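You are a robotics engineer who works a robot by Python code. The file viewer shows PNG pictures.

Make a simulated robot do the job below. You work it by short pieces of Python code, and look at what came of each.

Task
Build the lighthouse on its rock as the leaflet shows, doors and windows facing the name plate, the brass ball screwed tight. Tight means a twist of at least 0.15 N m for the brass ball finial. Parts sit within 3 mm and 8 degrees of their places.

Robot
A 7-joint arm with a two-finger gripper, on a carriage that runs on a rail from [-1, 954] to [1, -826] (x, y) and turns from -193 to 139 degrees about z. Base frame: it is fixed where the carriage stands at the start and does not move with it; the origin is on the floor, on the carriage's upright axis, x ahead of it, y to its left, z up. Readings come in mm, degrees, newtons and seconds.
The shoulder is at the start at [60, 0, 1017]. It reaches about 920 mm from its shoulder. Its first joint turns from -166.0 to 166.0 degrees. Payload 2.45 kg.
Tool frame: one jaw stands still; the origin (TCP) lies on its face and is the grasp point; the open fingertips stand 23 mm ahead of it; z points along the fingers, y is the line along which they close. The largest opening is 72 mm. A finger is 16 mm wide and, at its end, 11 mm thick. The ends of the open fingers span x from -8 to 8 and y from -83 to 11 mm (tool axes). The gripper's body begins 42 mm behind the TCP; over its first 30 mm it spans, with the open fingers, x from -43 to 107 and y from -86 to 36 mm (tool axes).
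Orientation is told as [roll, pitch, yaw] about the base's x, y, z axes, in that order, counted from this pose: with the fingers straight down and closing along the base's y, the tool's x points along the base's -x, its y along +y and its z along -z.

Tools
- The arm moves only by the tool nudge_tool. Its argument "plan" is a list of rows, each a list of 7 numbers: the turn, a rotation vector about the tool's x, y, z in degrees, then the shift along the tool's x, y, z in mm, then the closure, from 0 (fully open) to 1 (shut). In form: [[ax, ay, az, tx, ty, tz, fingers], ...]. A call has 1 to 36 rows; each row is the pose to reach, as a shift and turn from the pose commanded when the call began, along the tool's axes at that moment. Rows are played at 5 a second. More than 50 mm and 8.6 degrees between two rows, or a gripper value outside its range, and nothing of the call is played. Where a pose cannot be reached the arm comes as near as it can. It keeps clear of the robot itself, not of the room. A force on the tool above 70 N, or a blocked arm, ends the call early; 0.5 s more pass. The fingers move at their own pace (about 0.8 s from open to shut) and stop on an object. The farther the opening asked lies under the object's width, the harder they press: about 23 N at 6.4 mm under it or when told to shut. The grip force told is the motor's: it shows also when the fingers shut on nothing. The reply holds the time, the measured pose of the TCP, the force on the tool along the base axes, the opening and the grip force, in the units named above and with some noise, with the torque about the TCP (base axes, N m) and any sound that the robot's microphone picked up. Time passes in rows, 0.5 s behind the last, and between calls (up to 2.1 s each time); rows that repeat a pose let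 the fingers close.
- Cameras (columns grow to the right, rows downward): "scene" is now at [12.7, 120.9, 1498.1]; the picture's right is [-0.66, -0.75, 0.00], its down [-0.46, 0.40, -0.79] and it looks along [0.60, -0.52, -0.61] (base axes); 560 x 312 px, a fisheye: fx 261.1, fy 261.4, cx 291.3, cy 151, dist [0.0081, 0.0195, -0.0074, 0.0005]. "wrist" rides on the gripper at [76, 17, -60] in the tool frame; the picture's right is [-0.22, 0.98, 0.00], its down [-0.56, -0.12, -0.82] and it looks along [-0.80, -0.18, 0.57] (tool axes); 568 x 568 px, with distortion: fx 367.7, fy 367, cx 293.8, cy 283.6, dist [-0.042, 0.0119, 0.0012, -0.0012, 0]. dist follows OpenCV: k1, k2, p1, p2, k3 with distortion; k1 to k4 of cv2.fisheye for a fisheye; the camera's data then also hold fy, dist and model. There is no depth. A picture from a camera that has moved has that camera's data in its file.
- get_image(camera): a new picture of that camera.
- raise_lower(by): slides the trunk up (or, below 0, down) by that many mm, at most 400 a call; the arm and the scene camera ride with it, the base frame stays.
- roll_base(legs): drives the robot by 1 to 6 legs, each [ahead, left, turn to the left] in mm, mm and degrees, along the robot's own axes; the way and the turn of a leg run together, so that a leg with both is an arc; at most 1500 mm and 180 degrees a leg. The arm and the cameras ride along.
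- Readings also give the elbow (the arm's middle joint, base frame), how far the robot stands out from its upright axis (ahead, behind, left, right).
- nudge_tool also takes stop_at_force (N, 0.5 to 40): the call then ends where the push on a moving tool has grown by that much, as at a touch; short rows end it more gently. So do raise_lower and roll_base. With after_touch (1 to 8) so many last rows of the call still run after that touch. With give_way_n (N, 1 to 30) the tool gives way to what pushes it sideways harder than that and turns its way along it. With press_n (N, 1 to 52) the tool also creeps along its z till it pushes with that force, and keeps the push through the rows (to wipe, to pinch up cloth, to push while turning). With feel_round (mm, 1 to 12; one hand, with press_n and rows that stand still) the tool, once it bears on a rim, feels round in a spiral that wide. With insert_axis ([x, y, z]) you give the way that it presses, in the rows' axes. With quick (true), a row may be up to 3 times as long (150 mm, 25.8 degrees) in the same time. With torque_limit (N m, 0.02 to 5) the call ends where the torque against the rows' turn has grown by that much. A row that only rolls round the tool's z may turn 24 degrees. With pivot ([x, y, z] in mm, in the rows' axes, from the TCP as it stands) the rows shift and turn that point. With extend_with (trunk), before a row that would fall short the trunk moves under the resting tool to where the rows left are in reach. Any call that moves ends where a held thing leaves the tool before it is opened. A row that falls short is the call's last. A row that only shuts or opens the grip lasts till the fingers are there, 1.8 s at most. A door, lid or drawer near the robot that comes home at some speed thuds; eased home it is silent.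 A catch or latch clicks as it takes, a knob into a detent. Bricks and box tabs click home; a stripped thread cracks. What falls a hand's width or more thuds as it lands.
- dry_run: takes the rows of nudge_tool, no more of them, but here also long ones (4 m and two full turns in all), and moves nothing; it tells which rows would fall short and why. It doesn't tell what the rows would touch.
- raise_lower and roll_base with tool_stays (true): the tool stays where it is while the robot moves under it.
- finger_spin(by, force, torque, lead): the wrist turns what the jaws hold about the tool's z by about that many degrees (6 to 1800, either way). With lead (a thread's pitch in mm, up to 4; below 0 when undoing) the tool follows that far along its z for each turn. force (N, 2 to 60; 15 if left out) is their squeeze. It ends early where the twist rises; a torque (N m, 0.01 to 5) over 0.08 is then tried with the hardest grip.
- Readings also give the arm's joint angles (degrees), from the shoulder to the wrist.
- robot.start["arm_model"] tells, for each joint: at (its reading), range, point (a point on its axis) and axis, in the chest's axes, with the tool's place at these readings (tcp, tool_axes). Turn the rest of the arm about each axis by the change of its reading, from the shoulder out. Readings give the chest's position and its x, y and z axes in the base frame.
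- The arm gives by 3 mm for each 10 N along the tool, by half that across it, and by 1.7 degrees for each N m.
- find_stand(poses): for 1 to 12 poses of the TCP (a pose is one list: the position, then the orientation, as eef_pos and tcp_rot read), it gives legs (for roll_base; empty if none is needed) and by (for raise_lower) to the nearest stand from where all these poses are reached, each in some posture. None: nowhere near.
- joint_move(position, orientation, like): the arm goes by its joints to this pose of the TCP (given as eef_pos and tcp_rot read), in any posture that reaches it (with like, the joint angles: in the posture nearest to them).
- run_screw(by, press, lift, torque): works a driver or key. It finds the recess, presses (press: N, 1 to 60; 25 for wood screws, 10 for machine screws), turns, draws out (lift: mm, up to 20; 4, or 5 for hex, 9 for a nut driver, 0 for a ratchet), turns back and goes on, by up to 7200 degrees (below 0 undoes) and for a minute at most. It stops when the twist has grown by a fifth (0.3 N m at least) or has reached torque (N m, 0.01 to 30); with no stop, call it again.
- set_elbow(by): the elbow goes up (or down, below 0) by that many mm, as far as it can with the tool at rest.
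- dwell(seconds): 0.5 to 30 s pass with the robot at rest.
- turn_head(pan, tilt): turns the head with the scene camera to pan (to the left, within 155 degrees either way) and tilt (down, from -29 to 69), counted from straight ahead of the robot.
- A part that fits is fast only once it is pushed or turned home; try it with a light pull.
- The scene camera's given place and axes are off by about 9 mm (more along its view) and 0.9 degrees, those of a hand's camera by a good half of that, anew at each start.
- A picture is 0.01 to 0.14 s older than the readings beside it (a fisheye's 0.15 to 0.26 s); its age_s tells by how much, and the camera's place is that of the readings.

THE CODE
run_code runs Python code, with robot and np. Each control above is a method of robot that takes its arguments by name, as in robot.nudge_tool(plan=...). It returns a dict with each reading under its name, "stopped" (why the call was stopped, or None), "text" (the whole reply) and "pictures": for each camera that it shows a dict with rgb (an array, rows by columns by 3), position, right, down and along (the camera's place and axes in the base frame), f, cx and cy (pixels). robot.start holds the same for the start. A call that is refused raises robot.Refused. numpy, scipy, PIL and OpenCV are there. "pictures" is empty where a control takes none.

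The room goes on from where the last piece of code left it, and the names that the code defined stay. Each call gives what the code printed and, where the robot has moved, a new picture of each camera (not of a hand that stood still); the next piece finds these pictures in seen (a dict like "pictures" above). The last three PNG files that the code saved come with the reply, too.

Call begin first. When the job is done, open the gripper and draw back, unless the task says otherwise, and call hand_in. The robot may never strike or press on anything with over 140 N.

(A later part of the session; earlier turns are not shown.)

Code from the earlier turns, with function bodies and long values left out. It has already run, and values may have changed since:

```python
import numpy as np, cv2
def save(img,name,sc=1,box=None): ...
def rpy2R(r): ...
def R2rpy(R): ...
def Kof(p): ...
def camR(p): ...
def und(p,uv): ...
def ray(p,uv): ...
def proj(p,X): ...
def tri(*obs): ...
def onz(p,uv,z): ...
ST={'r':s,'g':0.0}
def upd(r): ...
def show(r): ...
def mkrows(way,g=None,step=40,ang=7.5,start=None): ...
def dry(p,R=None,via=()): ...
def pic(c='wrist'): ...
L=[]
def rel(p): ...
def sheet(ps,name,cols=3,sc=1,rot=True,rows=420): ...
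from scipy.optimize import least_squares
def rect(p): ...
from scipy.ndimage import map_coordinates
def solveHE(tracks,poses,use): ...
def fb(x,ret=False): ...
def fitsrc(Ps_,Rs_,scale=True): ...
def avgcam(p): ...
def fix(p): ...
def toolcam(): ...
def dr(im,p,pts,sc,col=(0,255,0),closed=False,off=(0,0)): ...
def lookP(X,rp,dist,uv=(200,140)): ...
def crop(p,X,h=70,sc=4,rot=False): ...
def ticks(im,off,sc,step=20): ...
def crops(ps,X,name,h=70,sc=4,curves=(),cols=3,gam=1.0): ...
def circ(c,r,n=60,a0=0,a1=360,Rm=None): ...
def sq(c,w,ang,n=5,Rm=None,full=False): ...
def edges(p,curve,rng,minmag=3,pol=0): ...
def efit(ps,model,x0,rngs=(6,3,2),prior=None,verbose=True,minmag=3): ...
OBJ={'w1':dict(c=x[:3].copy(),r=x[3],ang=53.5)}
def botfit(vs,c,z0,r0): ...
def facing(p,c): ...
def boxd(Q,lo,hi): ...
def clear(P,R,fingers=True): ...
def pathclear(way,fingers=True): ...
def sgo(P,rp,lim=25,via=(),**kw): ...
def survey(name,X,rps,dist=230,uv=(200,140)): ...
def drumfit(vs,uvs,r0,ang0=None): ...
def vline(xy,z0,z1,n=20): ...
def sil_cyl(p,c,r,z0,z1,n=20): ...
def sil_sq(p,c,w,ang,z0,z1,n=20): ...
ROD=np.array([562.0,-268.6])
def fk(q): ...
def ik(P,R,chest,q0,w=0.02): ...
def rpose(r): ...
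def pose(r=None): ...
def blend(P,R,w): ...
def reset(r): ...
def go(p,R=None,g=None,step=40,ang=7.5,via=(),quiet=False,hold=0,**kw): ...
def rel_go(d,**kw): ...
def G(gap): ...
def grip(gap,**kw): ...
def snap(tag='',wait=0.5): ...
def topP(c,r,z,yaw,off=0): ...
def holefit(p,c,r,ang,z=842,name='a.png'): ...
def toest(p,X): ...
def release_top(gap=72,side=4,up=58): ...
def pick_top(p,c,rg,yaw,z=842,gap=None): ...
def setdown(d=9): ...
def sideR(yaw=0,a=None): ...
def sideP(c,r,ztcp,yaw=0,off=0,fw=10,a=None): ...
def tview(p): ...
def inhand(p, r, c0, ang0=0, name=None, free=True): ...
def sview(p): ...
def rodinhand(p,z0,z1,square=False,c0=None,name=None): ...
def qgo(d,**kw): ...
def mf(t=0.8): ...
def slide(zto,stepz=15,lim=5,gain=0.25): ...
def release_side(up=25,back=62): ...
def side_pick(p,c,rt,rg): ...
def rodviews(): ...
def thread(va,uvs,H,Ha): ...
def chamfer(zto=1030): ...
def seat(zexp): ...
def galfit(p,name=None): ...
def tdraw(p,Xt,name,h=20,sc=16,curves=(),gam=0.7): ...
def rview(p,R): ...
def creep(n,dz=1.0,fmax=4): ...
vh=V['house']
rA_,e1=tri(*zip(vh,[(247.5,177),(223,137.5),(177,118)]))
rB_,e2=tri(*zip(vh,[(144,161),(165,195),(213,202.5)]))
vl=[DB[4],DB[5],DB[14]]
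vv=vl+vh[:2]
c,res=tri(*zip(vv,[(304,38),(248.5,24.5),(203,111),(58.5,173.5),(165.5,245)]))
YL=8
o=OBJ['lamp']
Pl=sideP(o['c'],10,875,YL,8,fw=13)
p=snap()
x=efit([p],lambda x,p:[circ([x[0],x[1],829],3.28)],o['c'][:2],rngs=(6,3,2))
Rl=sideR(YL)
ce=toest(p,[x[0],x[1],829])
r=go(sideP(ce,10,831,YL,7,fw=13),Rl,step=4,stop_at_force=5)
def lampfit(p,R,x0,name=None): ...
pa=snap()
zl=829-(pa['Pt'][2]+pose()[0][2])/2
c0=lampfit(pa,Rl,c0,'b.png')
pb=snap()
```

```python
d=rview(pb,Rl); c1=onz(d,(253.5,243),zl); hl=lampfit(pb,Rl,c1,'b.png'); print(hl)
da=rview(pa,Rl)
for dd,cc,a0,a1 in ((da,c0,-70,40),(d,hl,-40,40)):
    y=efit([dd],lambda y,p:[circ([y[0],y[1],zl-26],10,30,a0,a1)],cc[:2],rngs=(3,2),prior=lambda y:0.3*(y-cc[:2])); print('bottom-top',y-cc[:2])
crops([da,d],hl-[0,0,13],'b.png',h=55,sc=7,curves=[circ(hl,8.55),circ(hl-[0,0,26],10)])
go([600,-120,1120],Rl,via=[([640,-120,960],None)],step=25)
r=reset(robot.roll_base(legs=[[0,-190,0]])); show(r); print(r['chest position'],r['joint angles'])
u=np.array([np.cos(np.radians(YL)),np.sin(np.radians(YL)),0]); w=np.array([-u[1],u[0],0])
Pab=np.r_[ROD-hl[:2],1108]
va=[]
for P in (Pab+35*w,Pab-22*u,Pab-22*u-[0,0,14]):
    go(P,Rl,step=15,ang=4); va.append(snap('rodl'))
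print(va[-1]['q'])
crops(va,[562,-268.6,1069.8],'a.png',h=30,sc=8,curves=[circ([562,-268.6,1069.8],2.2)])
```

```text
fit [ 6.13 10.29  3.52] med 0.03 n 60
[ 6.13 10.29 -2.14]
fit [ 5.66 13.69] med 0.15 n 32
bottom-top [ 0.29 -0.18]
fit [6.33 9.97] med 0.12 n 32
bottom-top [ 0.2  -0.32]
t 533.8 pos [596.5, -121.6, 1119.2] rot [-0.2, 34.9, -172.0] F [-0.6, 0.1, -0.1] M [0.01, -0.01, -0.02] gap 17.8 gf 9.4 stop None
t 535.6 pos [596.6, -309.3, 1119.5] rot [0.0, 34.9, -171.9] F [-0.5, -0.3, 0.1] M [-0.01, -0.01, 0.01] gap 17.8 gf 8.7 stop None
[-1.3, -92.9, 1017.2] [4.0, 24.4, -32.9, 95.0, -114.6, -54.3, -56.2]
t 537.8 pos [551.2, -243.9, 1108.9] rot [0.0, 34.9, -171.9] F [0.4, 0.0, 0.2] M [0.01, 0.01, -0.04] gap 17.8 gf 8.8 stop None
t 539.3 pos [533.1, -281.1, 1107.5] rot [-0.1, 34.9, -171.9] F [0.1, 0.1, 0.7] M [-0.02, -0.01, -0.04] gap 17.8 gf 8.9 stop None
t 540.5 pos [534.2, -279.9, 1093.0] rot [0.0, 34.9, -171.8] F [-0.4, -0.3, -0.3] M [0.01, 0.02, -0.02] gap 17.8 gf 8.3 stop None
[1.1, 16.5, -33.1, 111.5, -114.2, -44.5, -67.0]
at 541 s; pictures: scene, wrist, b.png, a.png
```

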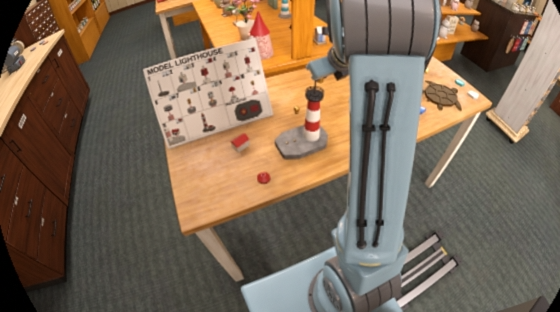

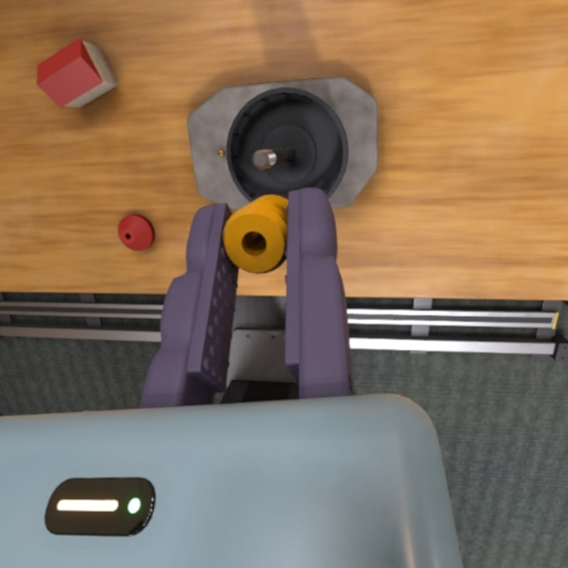

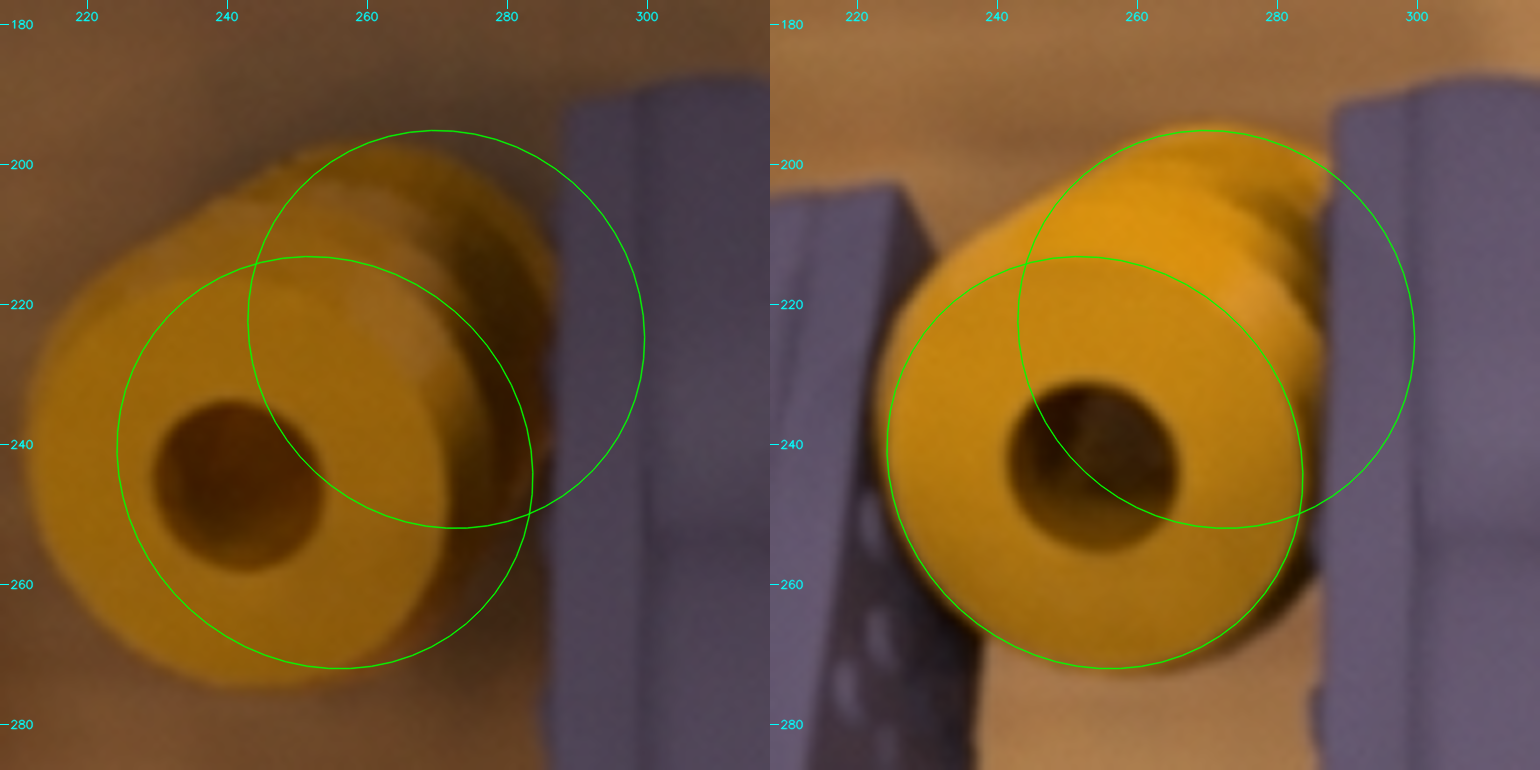

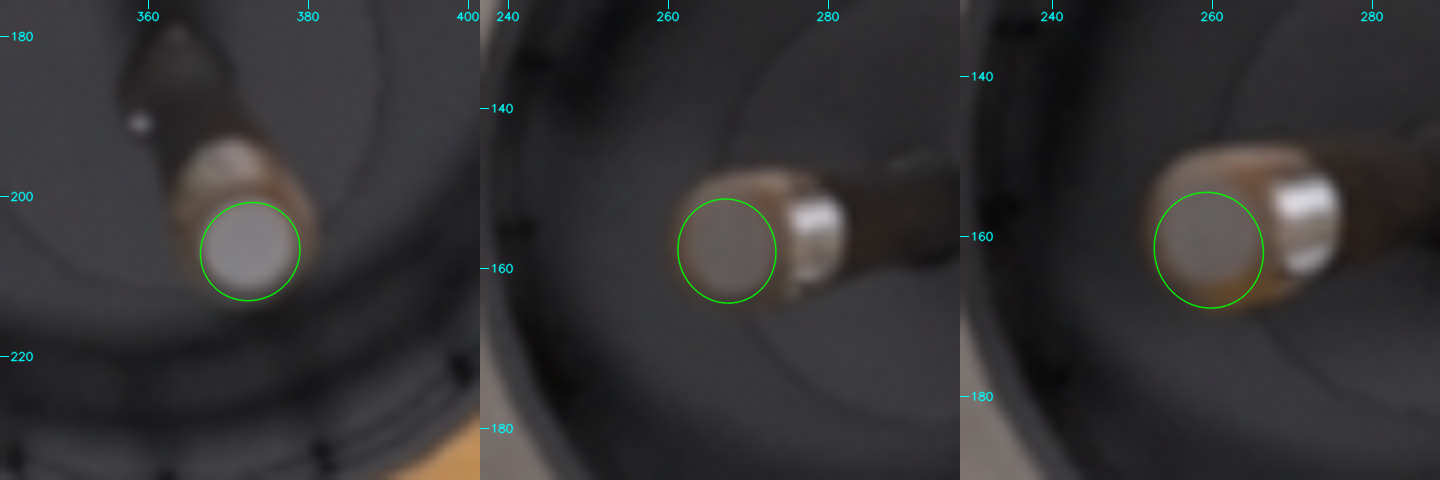

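```python
uvs=[(372.5,206),(267.5,157),(259.5,159.5)]
def rimfit(p,c0=ROD,arcs=((-75,75),),z=1014.7,r=27.6,name=None,verbose=True):
    x=efit([p],lambda x,p:[circ([x[0],x[1],z],r,30,a,b) for a,b in arcs],c0,rngs=(4,2,1.5),verbose=verbose)
    if name: crops([p],[x[0],x[1],z],name,h=80,sc=5,curves=[circ([x[0],x[1],z],r,30,a,b) for a,b in arcs],gam=0.6)
    return x
offs=[]
for p,uv in zip(va,uvs):
    t=onz(p,uv,1069.8); g_=rimfit(p,arcs=((-20,100),)); offs.append(t[:2]-g_); print(t,toest(p,t),t[:2]-g_)
Te=np.mean([toest(p,onz(p,uv,1069.8)) for p,uv in zip(va,uvs)],0)
Pab=np.r_[Te[:2]-hl[:2],1104]
go(Pab,Rl,via=[(pose()[0]+[0,0,14],None),(Pab+[0,0,4],None)],step=10)
p=snap(); g_=rimfit(p,arcs=((-20,100),),name='a.png')
t=toest(p,np.r_[g_+np.mean(offs[1:],0),1069.8]); print('error',t[:2]-pose()[0][:2]-hl[:2])
```

```text
fit [ 562.88 -267.97] med 0.19 n 27
[ 562.36 -268.5  1069.8 ] [ 561.11 -269.1  1069.23] [-0.52 -0.53]
fit [ 562.26 -268.43] med 0.08 n 30
[ 562.31 -268.67 1069.8 ] [ 561.96 -269.69 1070.05] [ 0.05 -0.25]
fit [ 562.82 -268.3 ] med 0.13 n 30
[ 562.7  -268.62 1069.8 ] [ 562.03 -270.32 1070.82] [-0.12 -0.32]
t 542.4 pos [555.9, -278.6, 1102.4] rot [0.0, 34.9, -171.9] F [-0.4, 0.4, 0.5] M [-0.01, 0.01, 0.01] gap 17.8 gf 9.0 stop None
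fit [ 561.61 -267.84] med 0.15 n 29
error [0.01 0.23]
at 543 s; pictures: scene, wrist, a.png
```

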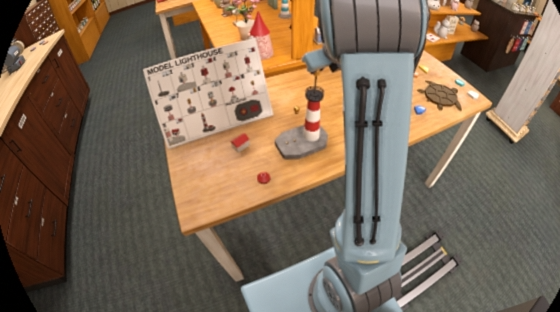

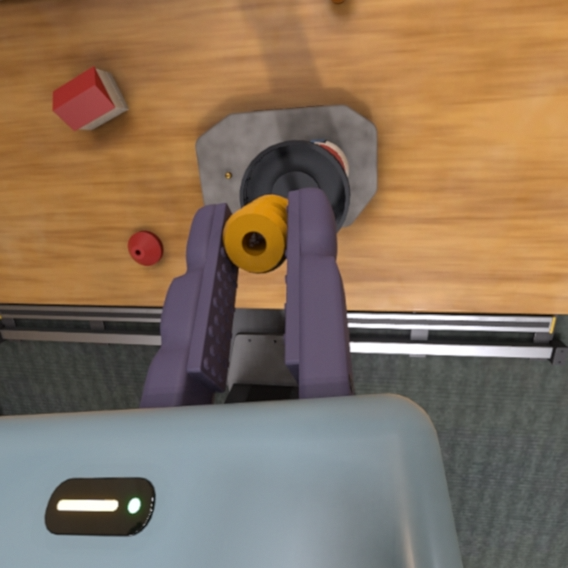

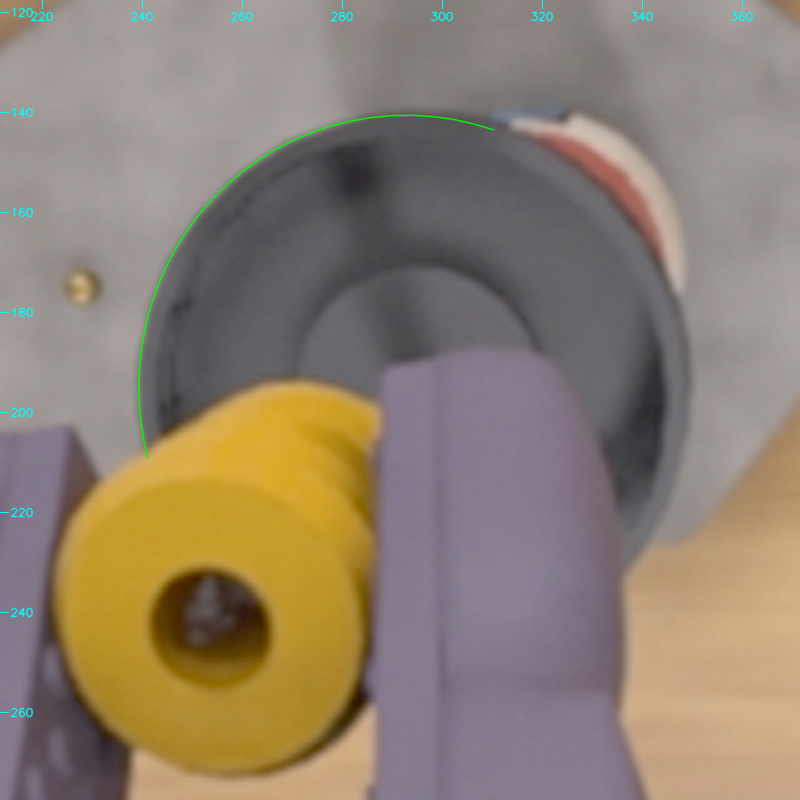

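```python
hit=creep(9,1.0,fmax=2)
p=snap(); lampfit(p,Rl,hl,'a.png')
```

```text
[ 555.6 -280.  1103. ] [555.5, -278.3, 1103.2] F [0.11 0.09 0.33] [-0.01, -0.04, 0.01]
[ 555.6 -280.  1102. ] [555.3, -279.5, 1101.3] F [-0.26 -0.12  0.04] [0.02, 0.0, 0.01]
[ 555.6 -280.  1101. ] [555.8, -278.7, 1101.7] F [ 0.11 -0.06 -0.31] [0.02, 0.0, 0.0]
[ 555.6 -280.  1100. ] [555.8, -279.2, 1099.4] F [-0.26  0.11 -0.39] [0.01, 0.0, 0.04]
[ 555.6 -280.  1099. ] [555.5, -279.7, 1098.4] F [-0.03 -0.31 -0.06] [-0.01, 0.02, 0.0]
[ 555.6 -280.  1098. ] [555.2, -278.6, 1098.4] F [-0.27  0.33 -0.15] [0.01, 0.02, 0.02]
[ 555.6 -280.  1097. ] [556.3, -279.0, 1097.0] F [-0.12 -0.09  0.21] [-0.01, 0.0, 0.03]
[ 555.6 -280.  1096. ] [555.9, -279.7, 1095.6] F [ 0.01 -0.15 -0.19] [0.01, 0.0, -0.02]
[ 555.6 -280.  1095. ] [556.6, -279.9, 1094.3] F [-0.03  0.32 -0.07] [-0.05, -0.02, 0.02]
fit [ 6.14 10.3   3.54] med 0.04 n 60
at 553 s; pictures: scene, wrist, a.png
```

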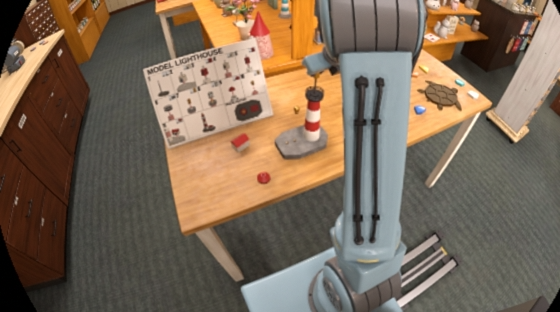

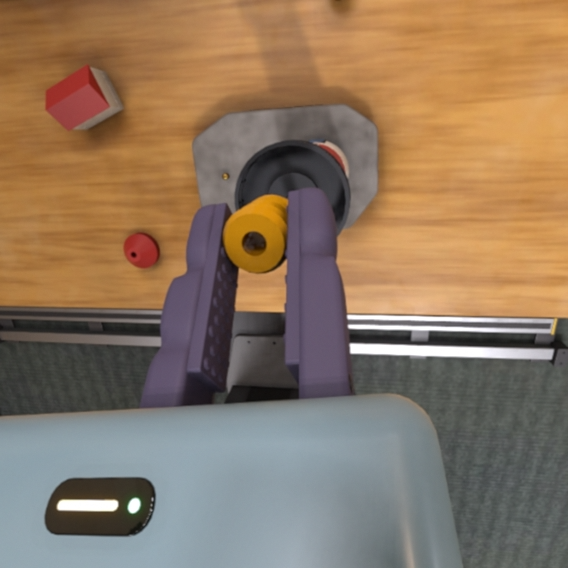

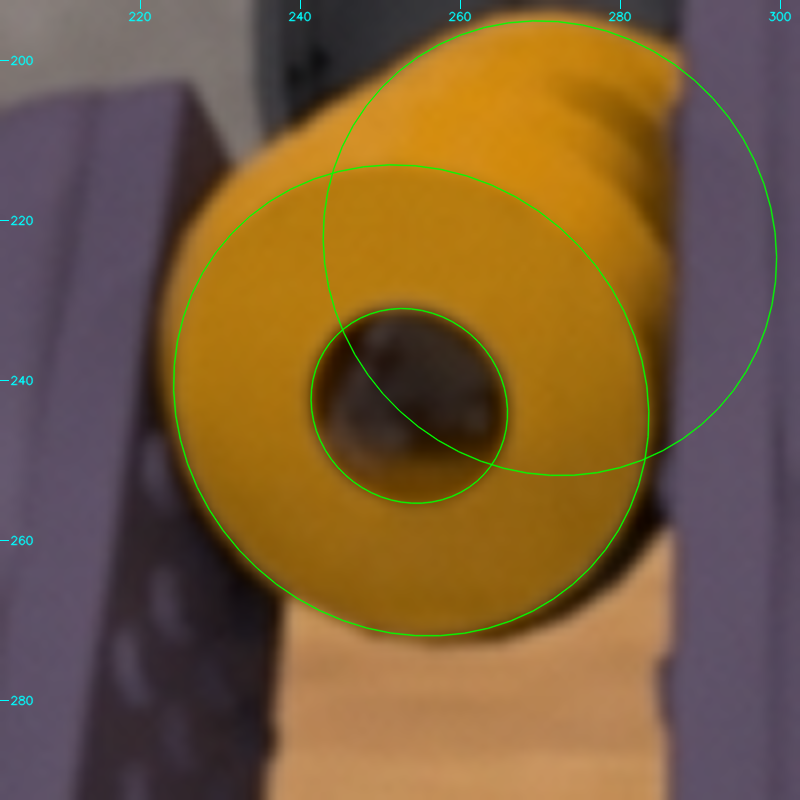

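```python
ok=slide(1043,stepz=9,lim=4)
if ok: creep(8,1.0,fmax=1.8)
p=snap(); print(p['Pt'],'lamp bottom',p['Pt'][2]-31.1)
```

```text
[ 555.6 -280.  1088.7] [555.7, -280.4, 1088.7] F [0.12 0.72 0.59] M [0.01, 0.03, -0.03] STOP
[ 555.77 -279.7  1088.68] lamp bottom 1057.5819444461793
at 556 s; pictures: scene, wrist
```

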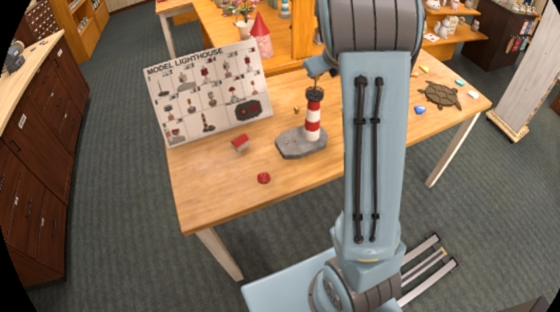

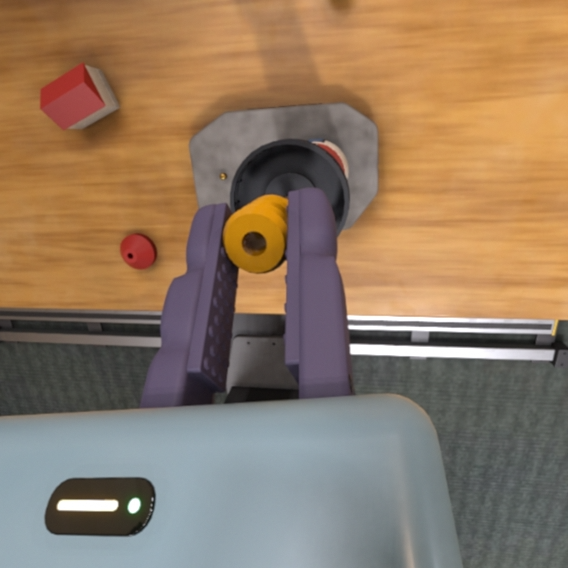

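```python
qgo([0,0.4,0])
hit=creep(8,2.5,fmax=3)
if not hit:
    ok=slide(1043,stepz=7,lim=4)
    if ok: creep(8,1.0,fmax=1.8)
p=snap(); print(p['Pt'],'lamp bottom',p['Pt'][2]-31.1)
```

```text
[ 555.6 -279.6 1086.2] [555.9, -278.6, 1086.6] F [0.2  0.19 0.08] [-0.05, -0.01, -0.01]
[ 555.6 -279.6 1083.7] [556.2, -278.1, 1083.4] F [-0.13 -0.18 -0.12] [-0.01, -0.04, -0.01]
[ 555.6 -279.6 1081.2] [556.0, -278.3, 1081.3] F [-0.2  -0.08  0.03] [0.03, 0.02, 0.03]
[ 555.6 -279.6 1078.7] [556.2, -277.9, 1078.8] F [-1.18 -2.19  0.82] [-0.08, 0.06, -0.01]
[ 555.2 -280.2 1076.2] [555.6, -277.9, 1077.6] F [-0.87 -0.24 -0.1 ] [0.01, 0.03, -0.01]
[ 555.  -280.3 1073.7] [557.2, -278.4, 1075.8] F [ 0.29 -0.08 -0.11] [0.01, -0.03, 0.01]
[ 555.  -280.3 1071.2] [555.6, -279.2, 1072.4] F [-0.52  0.33 -0.14] [0.0, -0.01, 0.0]
[ 555.  -280.3 1068.7] [555.7, -279.1, 1070.2] F [ 0.18  0.14 -0.03] [-0.01, 0.03, 0.02]
[ 555.  -280.3 1061.7] [555.6, -278.0, 1062.2] F [ 0.13  0.09 -0.07] M [-0.02, 0.0, 0.0] 
[ 555.  -280.3 1054.7] [555.6, -279.7, 1054.0] F [ 0.26 -0.01 -0.1 ] M [0.02, 0.0, 0.03] 
[ 555.  -280.3 1047.7] [556.7, -278.5, 1048.2] F [-0.17 -0.09 -0.12] M [0.01, 0.02, -0.01] 
[ 555.  -280.3 1043. ] [555.6, -278.1, 1042.5] F [ 0.    0.02 -0.05] M [-0.01, 0.0, -0.02] 
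[ 555.  -280.3 1042. ] [556.2, -279.0, 1042.0] F [-0.04 -0.01 -0.05] [-0.01, 0.01, -0.02]
[ 555.  -280.3 1041. ] [555.4, -278.1, 1039.5] F [0.12 0.46 0.  ] [-0.01, 0.03, -0.01]
[ 555.  -280.3 1040. ] [554.3, -279.9, 1040.5] F [ 0.06  0.21 -0.29] [0.02, -0.03, 0.0]
[ 555.  -280.3 1039. ] [553.5, -280.2, 1038.7] F [-0.27 -0.16 -0.06] [-0.02, 0.04, 0.0]
[ 555.  -280.3 1038. ] [553.5, -280.2, 1038.7] F [ 0.14 -0.18 -0.05] [0.0, -0.01, 0.0]
[ 555.  -280.3 1037. ] [555.9, -277.0, 1038.6] F [ 0.2 -0.1 -0.1] [-0.03, -0.01, -0.03]
[ 555.  -280.3 1036. ] [555.8, -277.1, 1038.3] F [ 0.43 -0.23  2.21] [0.03, -0.05, 0.0]
[ 556.33 -278.13 1038.17] lamp bottom 1007.0651673262513
at 581 s; pictures: scene, wrist
```

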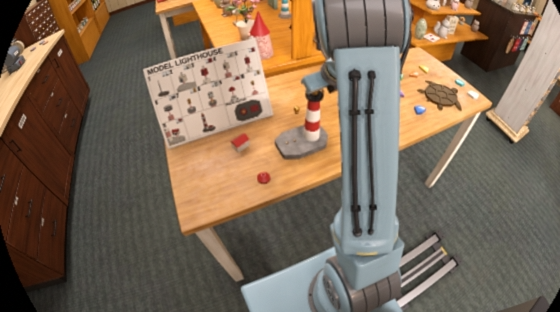

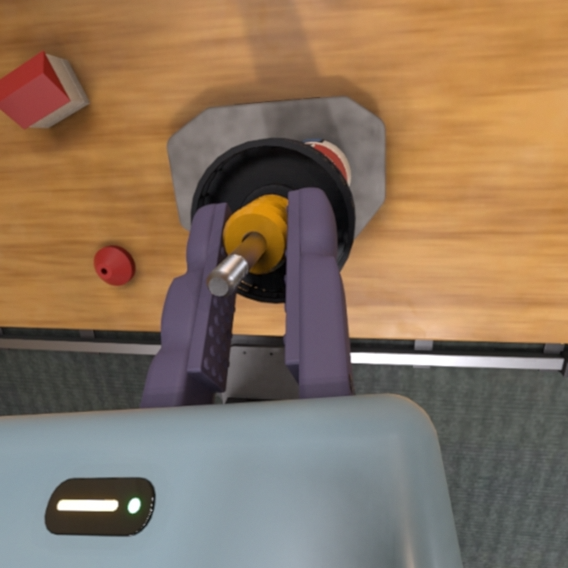

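```python
qgo([0,0,1.0]); grip(27,quiet=True); P,R=pose(); P1=P+R[:,1]*3
go(P1-50*u+[0,0,60],R,via=[(P1,R),(P1-8*u+[0,0,20],R)],step=12)
p=snap(); crops([p],[562,-268.6,1030],'b.png',h=90,sc=4,curves=[circ([562.2,-268.5,1036],8.55)],gam=0.7)
go([490,-290,1110],sideR(0),g=G(56))
r=reset(robot.roll_base(legs=[[0,-400,0]])); show(r); print(r['chest position'],r['joint angles'])
o=OBJ['lan']; Rn=sideR(0)
Pl=sideP(o['c'],17.2,880,0,9,fw=13)
go(Pl,Rn,via=[(Pl+[0,0,60],None)],step=25)
p=snap(); ST['est']=p['est']=(p['Pt'],p['Rt']); print(p['q'])
crops([p],o['c'],'a.png',h=80,sc=6,curves=[circ(o['c'],17.2),circ([o['c'][0],o['c'][1],800.5],17.2)])
```

```text
!! ['mean force: [0.46, -1.56, 0.97]']
t 583.9 pos [506.4, -288.3, 1098.4] rot [-0.1, 35.2, -171.9] F [-0.7, -0.1, -0.3] M [0.0, 0.0, 0.01] gap 27.0 gf 0.1 stop None
t 585.2 pos [490.1, -287.9, 1109.3] rot [-0.1, 35.2, -180.0] F [0.6, 0.1, -1.0] M [-0.01, 0.01, 0.03] gap 56.0 gf 0.0 stop None
t 587.9 pos [490.1, -682.6, 1109.3] rot [0.0, 35.1, 179.9] F [-0.9, 0.0, 0.0] M [0.01, -0.04, 0.02] gap 56.0 gf 0.1 stop None
[0.2, -485.3, 1016.6] [-1.3, 9.5, -36.0, 117.2, -122.4, -38.7, -58.9]
t 590.7 pos [628.1, -697.7, 881.5] rot [0.0, 35.1, 179.9] F [-0.3, 0.1, 0.3] M [0.0, -0.04, -0.01] gap 56.0 gf 0.1 stop None
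[12.7, 44.7, -16.3, 104.6, -76.7, -27.5, -104.0]
at 591 s; pictures: scene, wrist, b.png, a.png
```

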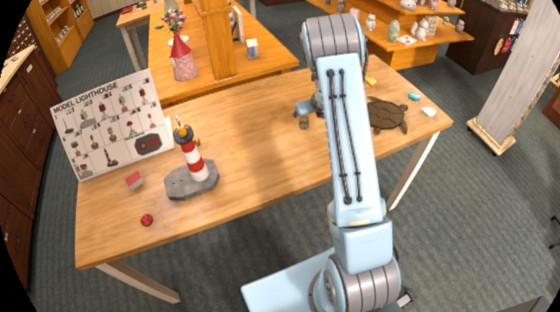

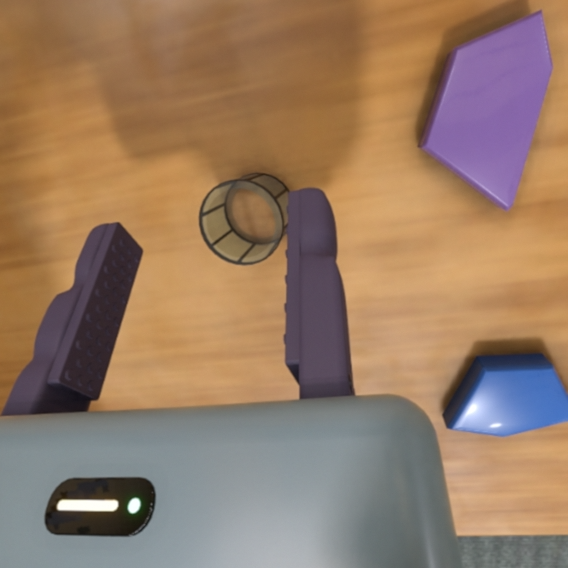

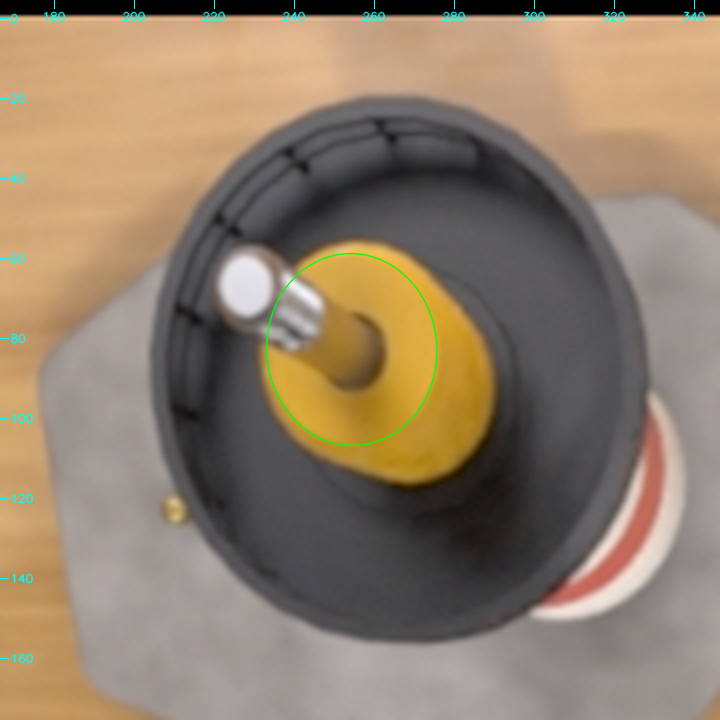

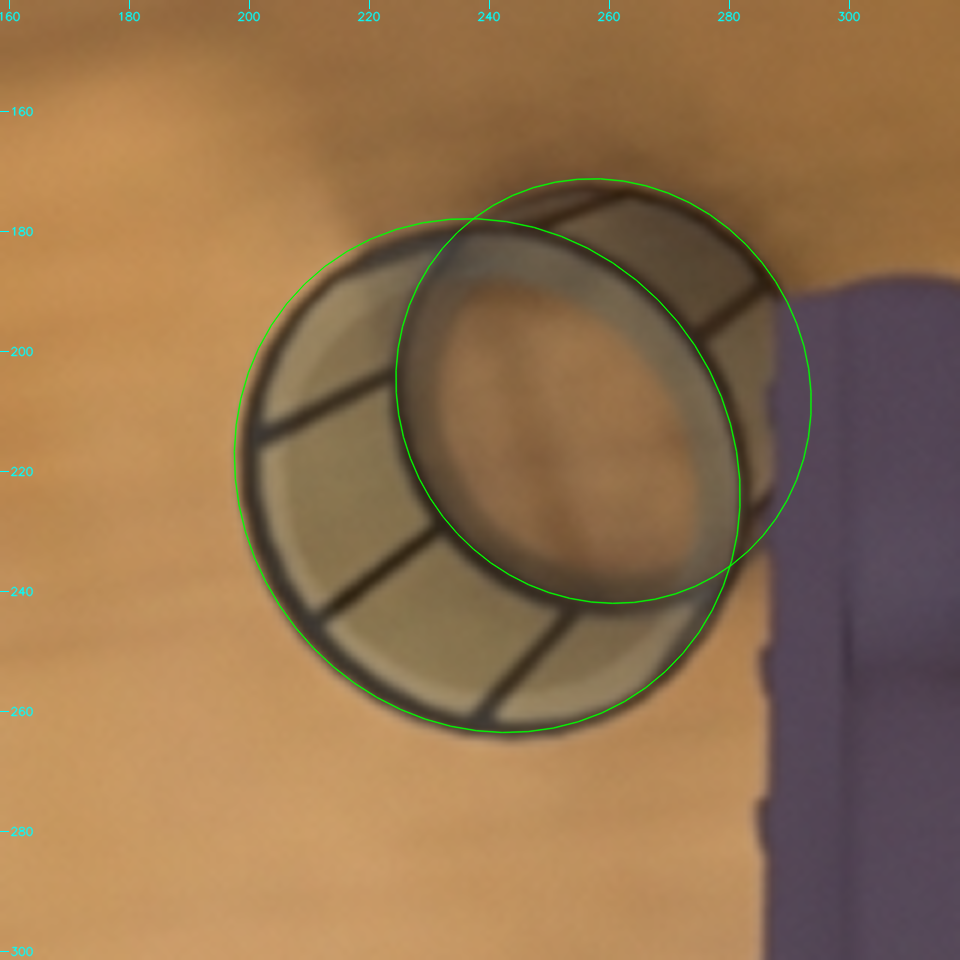

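```python
def lanfit(p,c,name=None,zt=None,arcs=((-60,60),(120,240))):
    zt=c[2]
    # dark ring centre line by intensity minimum
    x=np.array([c[0],c[1],16.7])
    g=cv2.GaussianBlur(p['rgb'].astype(np.float32).sum(-1),(0,0),0.7)
    for rng in (1.8,0.9):
        Q=[]
        for a0,a1 in arcs:
            for a in np.radians(np.linspace(a0,a1,25)):
                rr=np.arange(-rng,rng+.01,0.05)+x[2]; P=np.c_[x[0]+rr*np.cos(a),x[1]+rr*np.sin(a),0*rr+zt]; uv=proj(p,P)
                pr=map_coordinates(g,[uv[:,1],uv[:,0]],order=1); i=pr.argmin()
                if 0<i<len(rr)-1: Q.append(P[i,:2])
        Q=np.array(Q); r=least_squares(lambda y:np.linalg.norm(Q-y[:2],axis=1)-y[2],x,loss='cauchy',f_scale=0.1); x=r.x
    print('lantern',x,len(Q),np.median(np.abs(r.fun)))
    if name: crops([p],[x[0],x[1],zt],name,h=85,sc=5,curves=[circ([x[0],x[1],zt],x[2]),circ([x[0],x[1],zt-34],17.2)])
    return np.array([x[0],x[1],zt])
c=lanfit(p,[636.3,-672.5,835.3],'a.png',arcs=((40,250),))
for uv in [(201.3,214.3),(211.3,245.3),(238.5,261.5),(274.5,197.7)]:
    q=onz(p,uv,835.3)-c; print(np.degrees(np.arctan2(q[1],q[0]))%45,np.hypot(*q[:2]))
crops([L[2]],onz(L[2],(482,88),900),'b.png',h=45,sc=8)
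```

```text
lantern [ 636.29 -672.56   16.78] 25 0.07922406629319667
23.374236551047446 16.37463698738037
26.243883145399295 16.102862901413097
28.55065159294361 16.290150045058446
25.800121956541958 17.327761328868238
at 591 s; pictures: a.png, b.png
```

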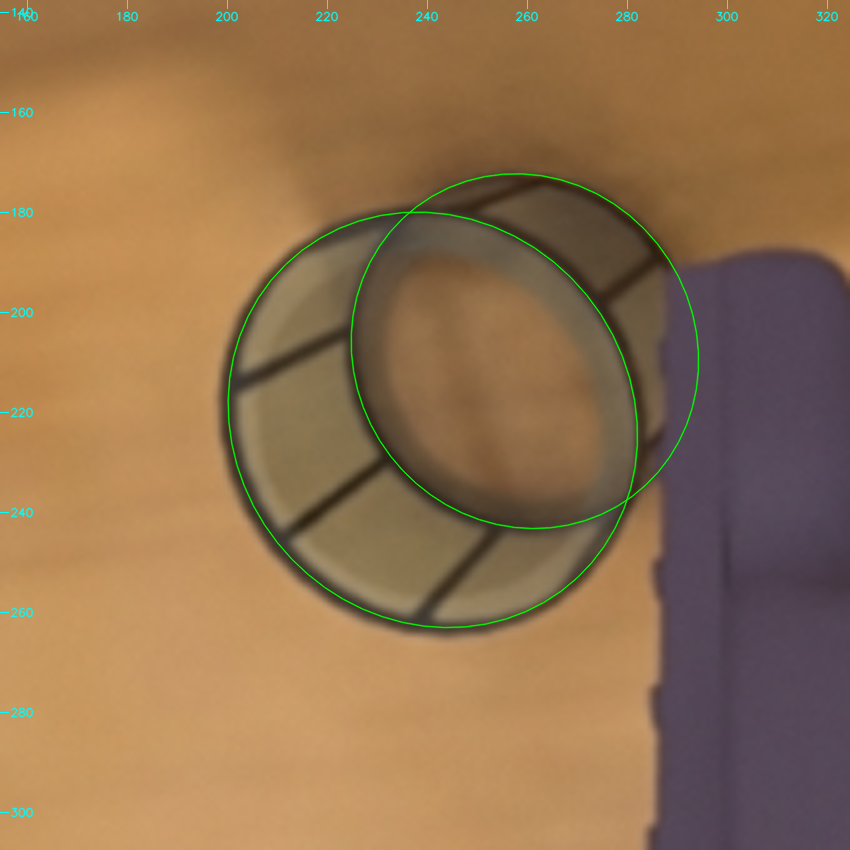

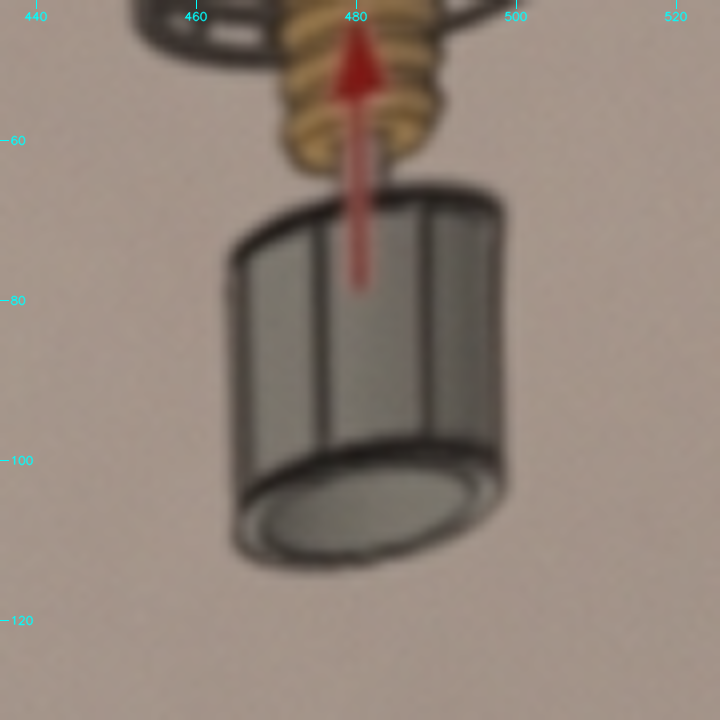

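```python
ce=toest(p,c)
r=go(sideP(ce,17.2,837,0,8,fw=13),Rn,step=4,stop_at_force=5); assert not r['stopped']
pa=snap(); zt=835.3-(pa['Pt'][2]+pose()[0][2])/2
c0=lanfit(rview(pa,Rn),np.r_[(ce-pose()[0])[:2],zt],arcs=((-20,230),))
rel_go([c0[0]-7.5,c0[1]-17.7,0])
grip(30.5)
rel_go([0,0,50],step=10)
pb=snap(); hn=lanfit(rview(pb,Rn),[7.5,17,zt],'a.png',arcs=((-40,40),(130,230)))
```

```text
t 593.7 pos [629.6, -697.9, 835.5] rot [0.0, 35.1, 179.9] F [0.5, -0.4, -0.4] M [0.0, 0.0, 0.02] gap 56.0 gf 0.0 stop None
lantern [ 7.45 24.77 16.75] 25 0.048945055609785015
t 594.9 pos [628.0, -692.0, 836.2] rot [0.0, 35.1, 179.9] F [0.1, 0.7, -0.6] M [0.0, -0.01, 0.0] gap 56.0 gf 0.1 stop None
t 595.8 pos [628.0, -691.9, 836.2] rot [0.0, 35.1, 179.9] F [-1.1, -0.4, 0.4] M [0.02, 0.0, -0.02] gap 32.6 gf 6.5 stop None
  !! ['mean force: [-0.08, -0.1, 0.07]']
t 597.3 pos [628.6, -690.7, 884.8] rot [0.0, 35.1, 179.9] F [0.1, -0.3, 0.8] M [0.0, 0.04, 0.04] gap 32.6 gf 6.6 stop None
lantern [ 7.69 15.89 16.81] 50 0.08410612577461762
at 598 s; pictures: scene, wrist, a.png
```

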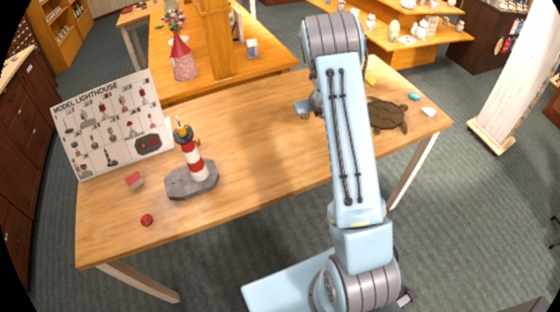

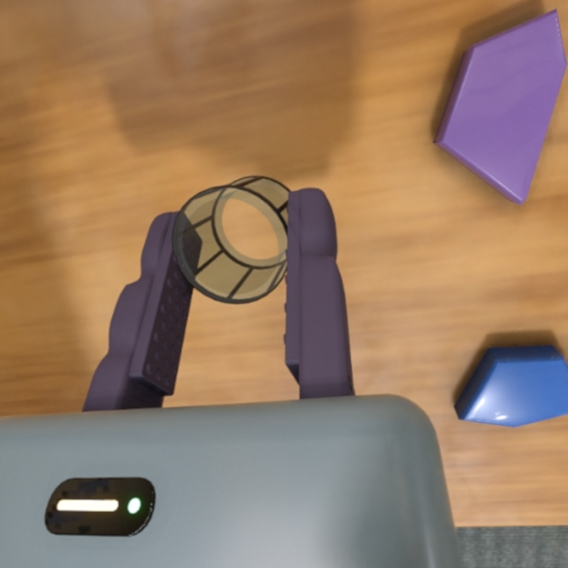

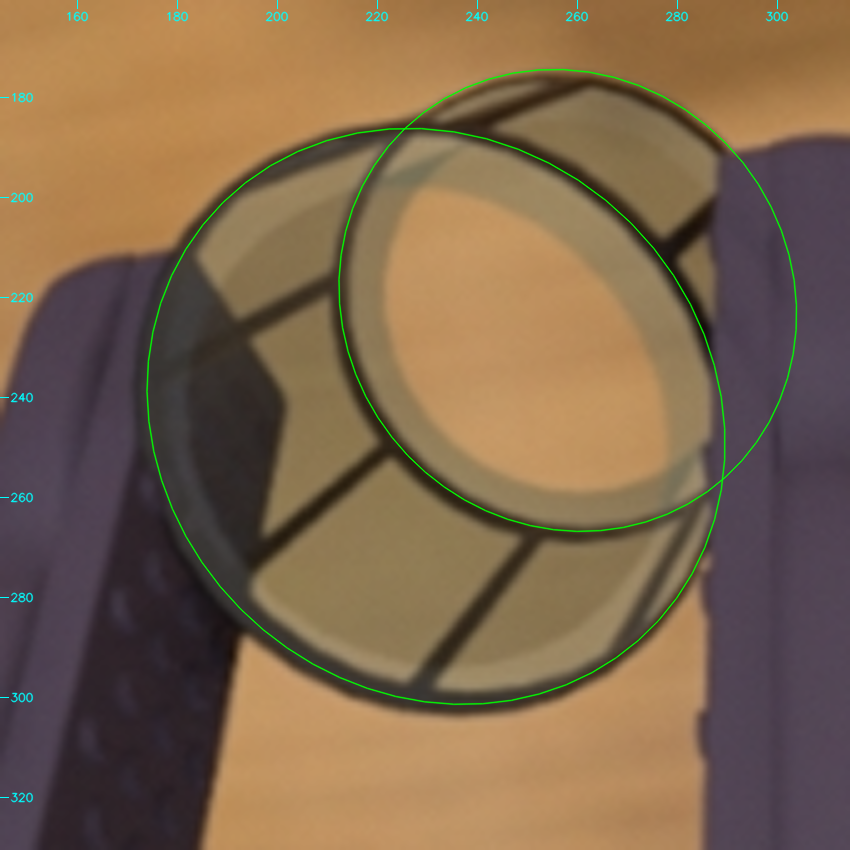

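```python
YN=19; Rq=sideR(YN); hq=Rq@(Rn.T@(hn+[-0.2,0,0])); print(hq)
go([540,-690,1135],Rn,step=25)
r=reset(robot.roll_base(legs=[[0,385,0]])); show(r); print(r['chest position'],r['joint angles'])
Pab=np.r_[ROD+[0.2,0.1]-hq[:2],1120]
go(Pab,Rq,step=10,ang=4)
r=rel_go([0,0,-42],step=5,stop_at_force=3)
p=snap(); print(p['Pt'],pose()[0],p['q'])
crops([p],[562.2,-268.5,1036],'a.png',h=85,sc=5,curves=[circ([562.2,-268.5,1069.8],2.2),circ([562.2,-268.5,1014.7],27.6)],gam=0.7)
```

```text
[ 1.9  17.46 -1.23]
t 600.4 pos [541.2, -691.2, 1134.2] rot [0.0, 35.1, 179.9] F [-0.8, -0.3, 0.4] M [-0.01, -0.02, 0.01] gap 32.6 gf 6.4 stop None
t 602.7 pos [540.9, -305.5, 1135.5] rot [-0.1, 35.1, -180.0] F [-0.3, 0.1, 0.7] M [0.02, 0.02, -0.01] gap 32.6 gf 7.2 stop None
[0.2, -101.2, 1015.7] [-1.1, 14.8, -35.7, 106.0, -123.7, -45.1, -49.8]
t 604.1 pos [559.7, -286.3, 1119.6] rot [0.2, 35.1, -161.2] F [-0.7, 0.0, -0.2] M [-0.02, 0.02, 0.01] gap 32.6 gf 6.5 stop None
t 606.5 pos [560.6, -287.7, 1078.4] rot [0.2, 35.1, -161.2] F [-0.1, -0.8, 0.6] M [0.01, 0.01, -0.01] gap 32.6 gf 7.1 stop None
[ 561.28 -288.15 1077.94] [ 560.26 -286.55 1078.04] [7.2, 21.4, -27.0, 106.5, -110.2, -51.3, -74.9]
at 607 s; pictures: scene, wrist, a.png
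```

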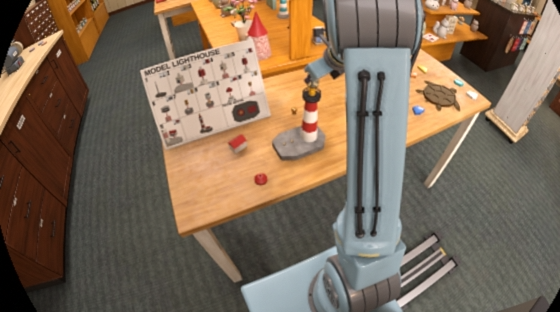

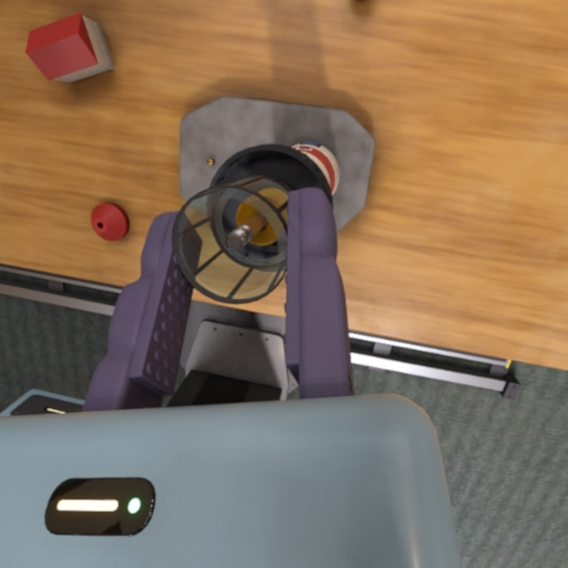

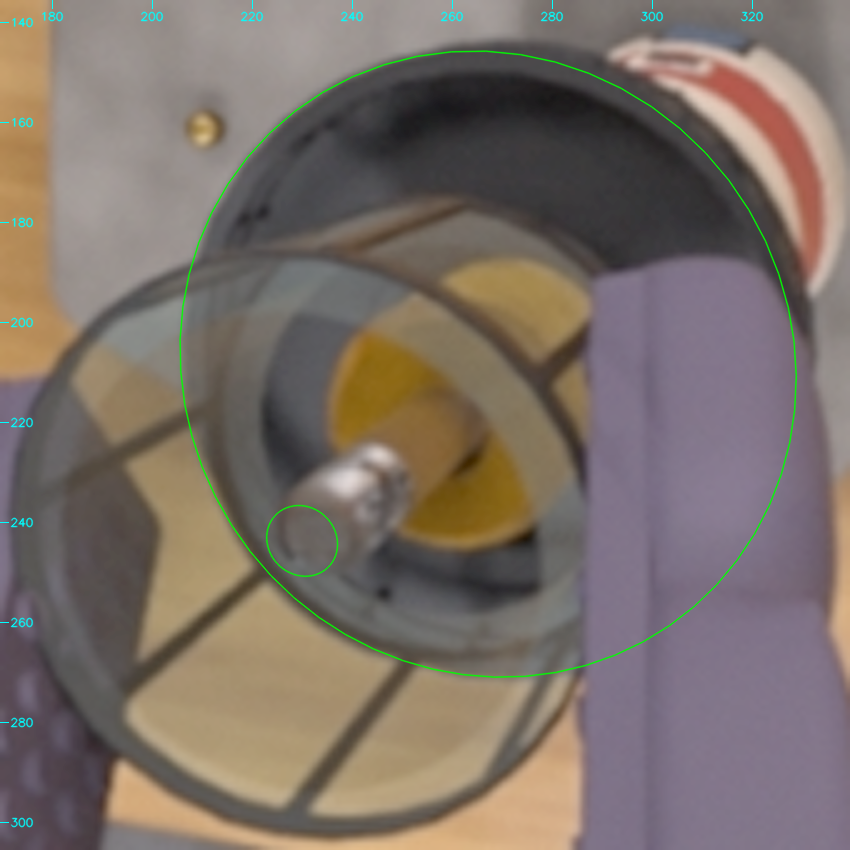

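```python
t=toest(p,onz(p,(232.5,241.5),1069.8)); e1=t[:2]-pose()[0][:2]-hq[:2]
g_=toest(p,np.r_[rimfit(p,arcs=((0,80),)),1014.7]); e2=g_[:2]-pose()[0][:2]-hq[:2]; print(e1,e2)
e=(e1+e2)/2
rel_go([e[0],e[1],0],quiet=True)
r=rel_go([0,0,-31],step=3,stop_at_force=3)
p=snap(); g_=toest(p,np.r_[rimfit(p,arcs=((-5,85),),name='a.png'),1014.7]); e2=g_[:2]-pose()[0][:2]-hq[:2]; print(e2,p['Pt'])
```

```text
fit [ 562.62 -268.93] med 0.16 n 29
[-0.2   1.48] [-0.63  1.92]
t 610.1 pos [558.4, -286.4, 1046.9] rot [0.2, 35.1, -160.9] F [0.7, -0.8, -0.9] M [0.0, 0.0, 0.01] gap 32.6 gf 6.6 stop None
fit [ 561.92 -268.23] med 0.14 n 26
[0.68 1.17] [ 559.44 -286.83 1046.66]
at 611 s; pictures: scene, wrist, a.png
```

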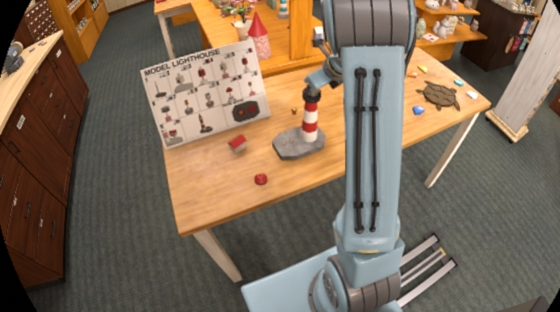

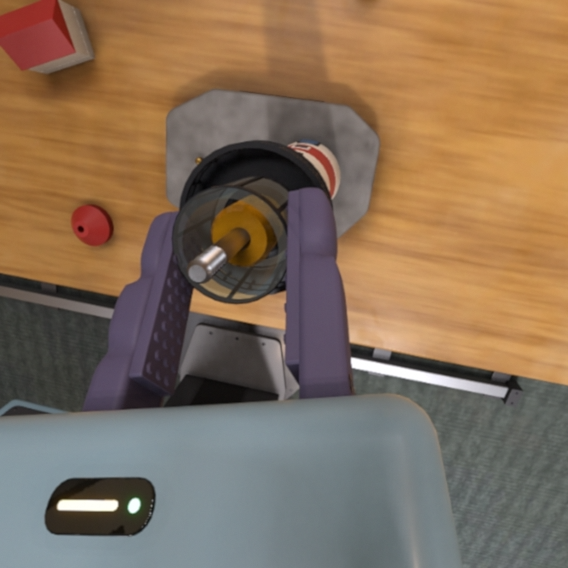

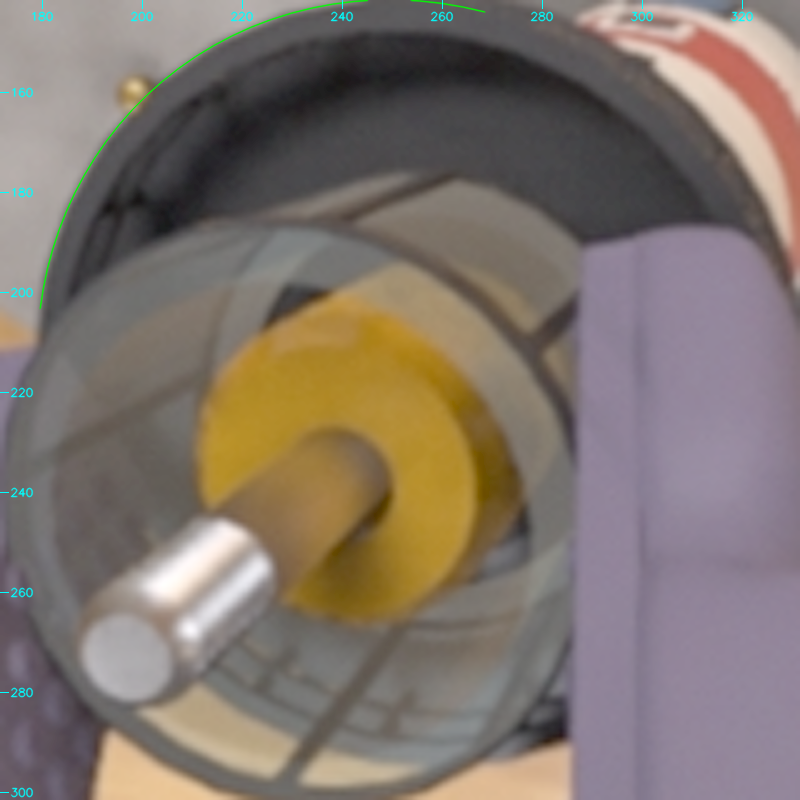

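```python
t=toest(p,onz(p,(197,273),1069.8)); e1=t[:2]-pose()[0][:2]-hq[:2]; print(e1)
e=(e1+e2)/2; qgo([e[0],e[1],0])
hit=creep(11,1.0,fmax=1.5)
p=snap(); g_=toest(p,np.r_[rimfit(p,arcs=((-5,85),),name='a.png'),1014.7]); e2=g_[:2]-pose()[0][:2]-hq[:2]; print(e2,p['Pt'],'bottom',p['Pt'][2]-35.9)
lanfit(rview(p,Rn),hn,None,arcs=((-40,40),(130,230)))
```

```text
[0.86 0.52]
[ 560.2 -284.5 1046. ] [560.8, -285.6, 1045.6] F [-0.1  -0.05 -0.02] [0.0, -0.01, 0.0]
[ 560.2 -284.5 1045. ] [560.8, -284.5, 1045.7] F [ 0.03 -0.2  -0.32] [-0.01, -0.01, -0.02]
[ 560.2 -284.5 1044. ] [559.6, -285.6, 1043.9] F [ 0.23  0.05 -0.38] [-0.04, 0.03, 0.01]
[ 560.2 -284.5 1043. ] [559.5, -285.7, 1042.7] F [-0.12  0.33 -0.11] [0.04, 0.03, -0.02]
[ 560.2 -284.5 1042. ] [560.5, -285.8, 1041.9] F [-0.28  0.1  -0.01] [0.02, 0.02, 0.01]
[ 560.2 -284.5 1041. ] [560.4, -284.4, 1040.1] F [-0.04  0.49  0.25] [-0.03, 0.06, 0.0]
[ 560.2 -284.5 1040. ] [559.6, -286.1, 1041.1] F [0.18 0.05 1.25] [0.06, 0.0, -0.04]
[ 560.2 -284.5 1039. ] [559.5, -286.1, 1041.0] F [0.25 0.13 2.66] [0.11, -0.03, 0.0]
fit [ 561.4 -268. ] med 0.15 n 26
[-0.42  0.05] [ 559.99 -285.57 1040.42] bottom 1004.5206835513144
lantern [ 8.36 15.6  17.59] 35 0.11057385422502364
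at 620 s; pictures: scene, wrist, a.png
```

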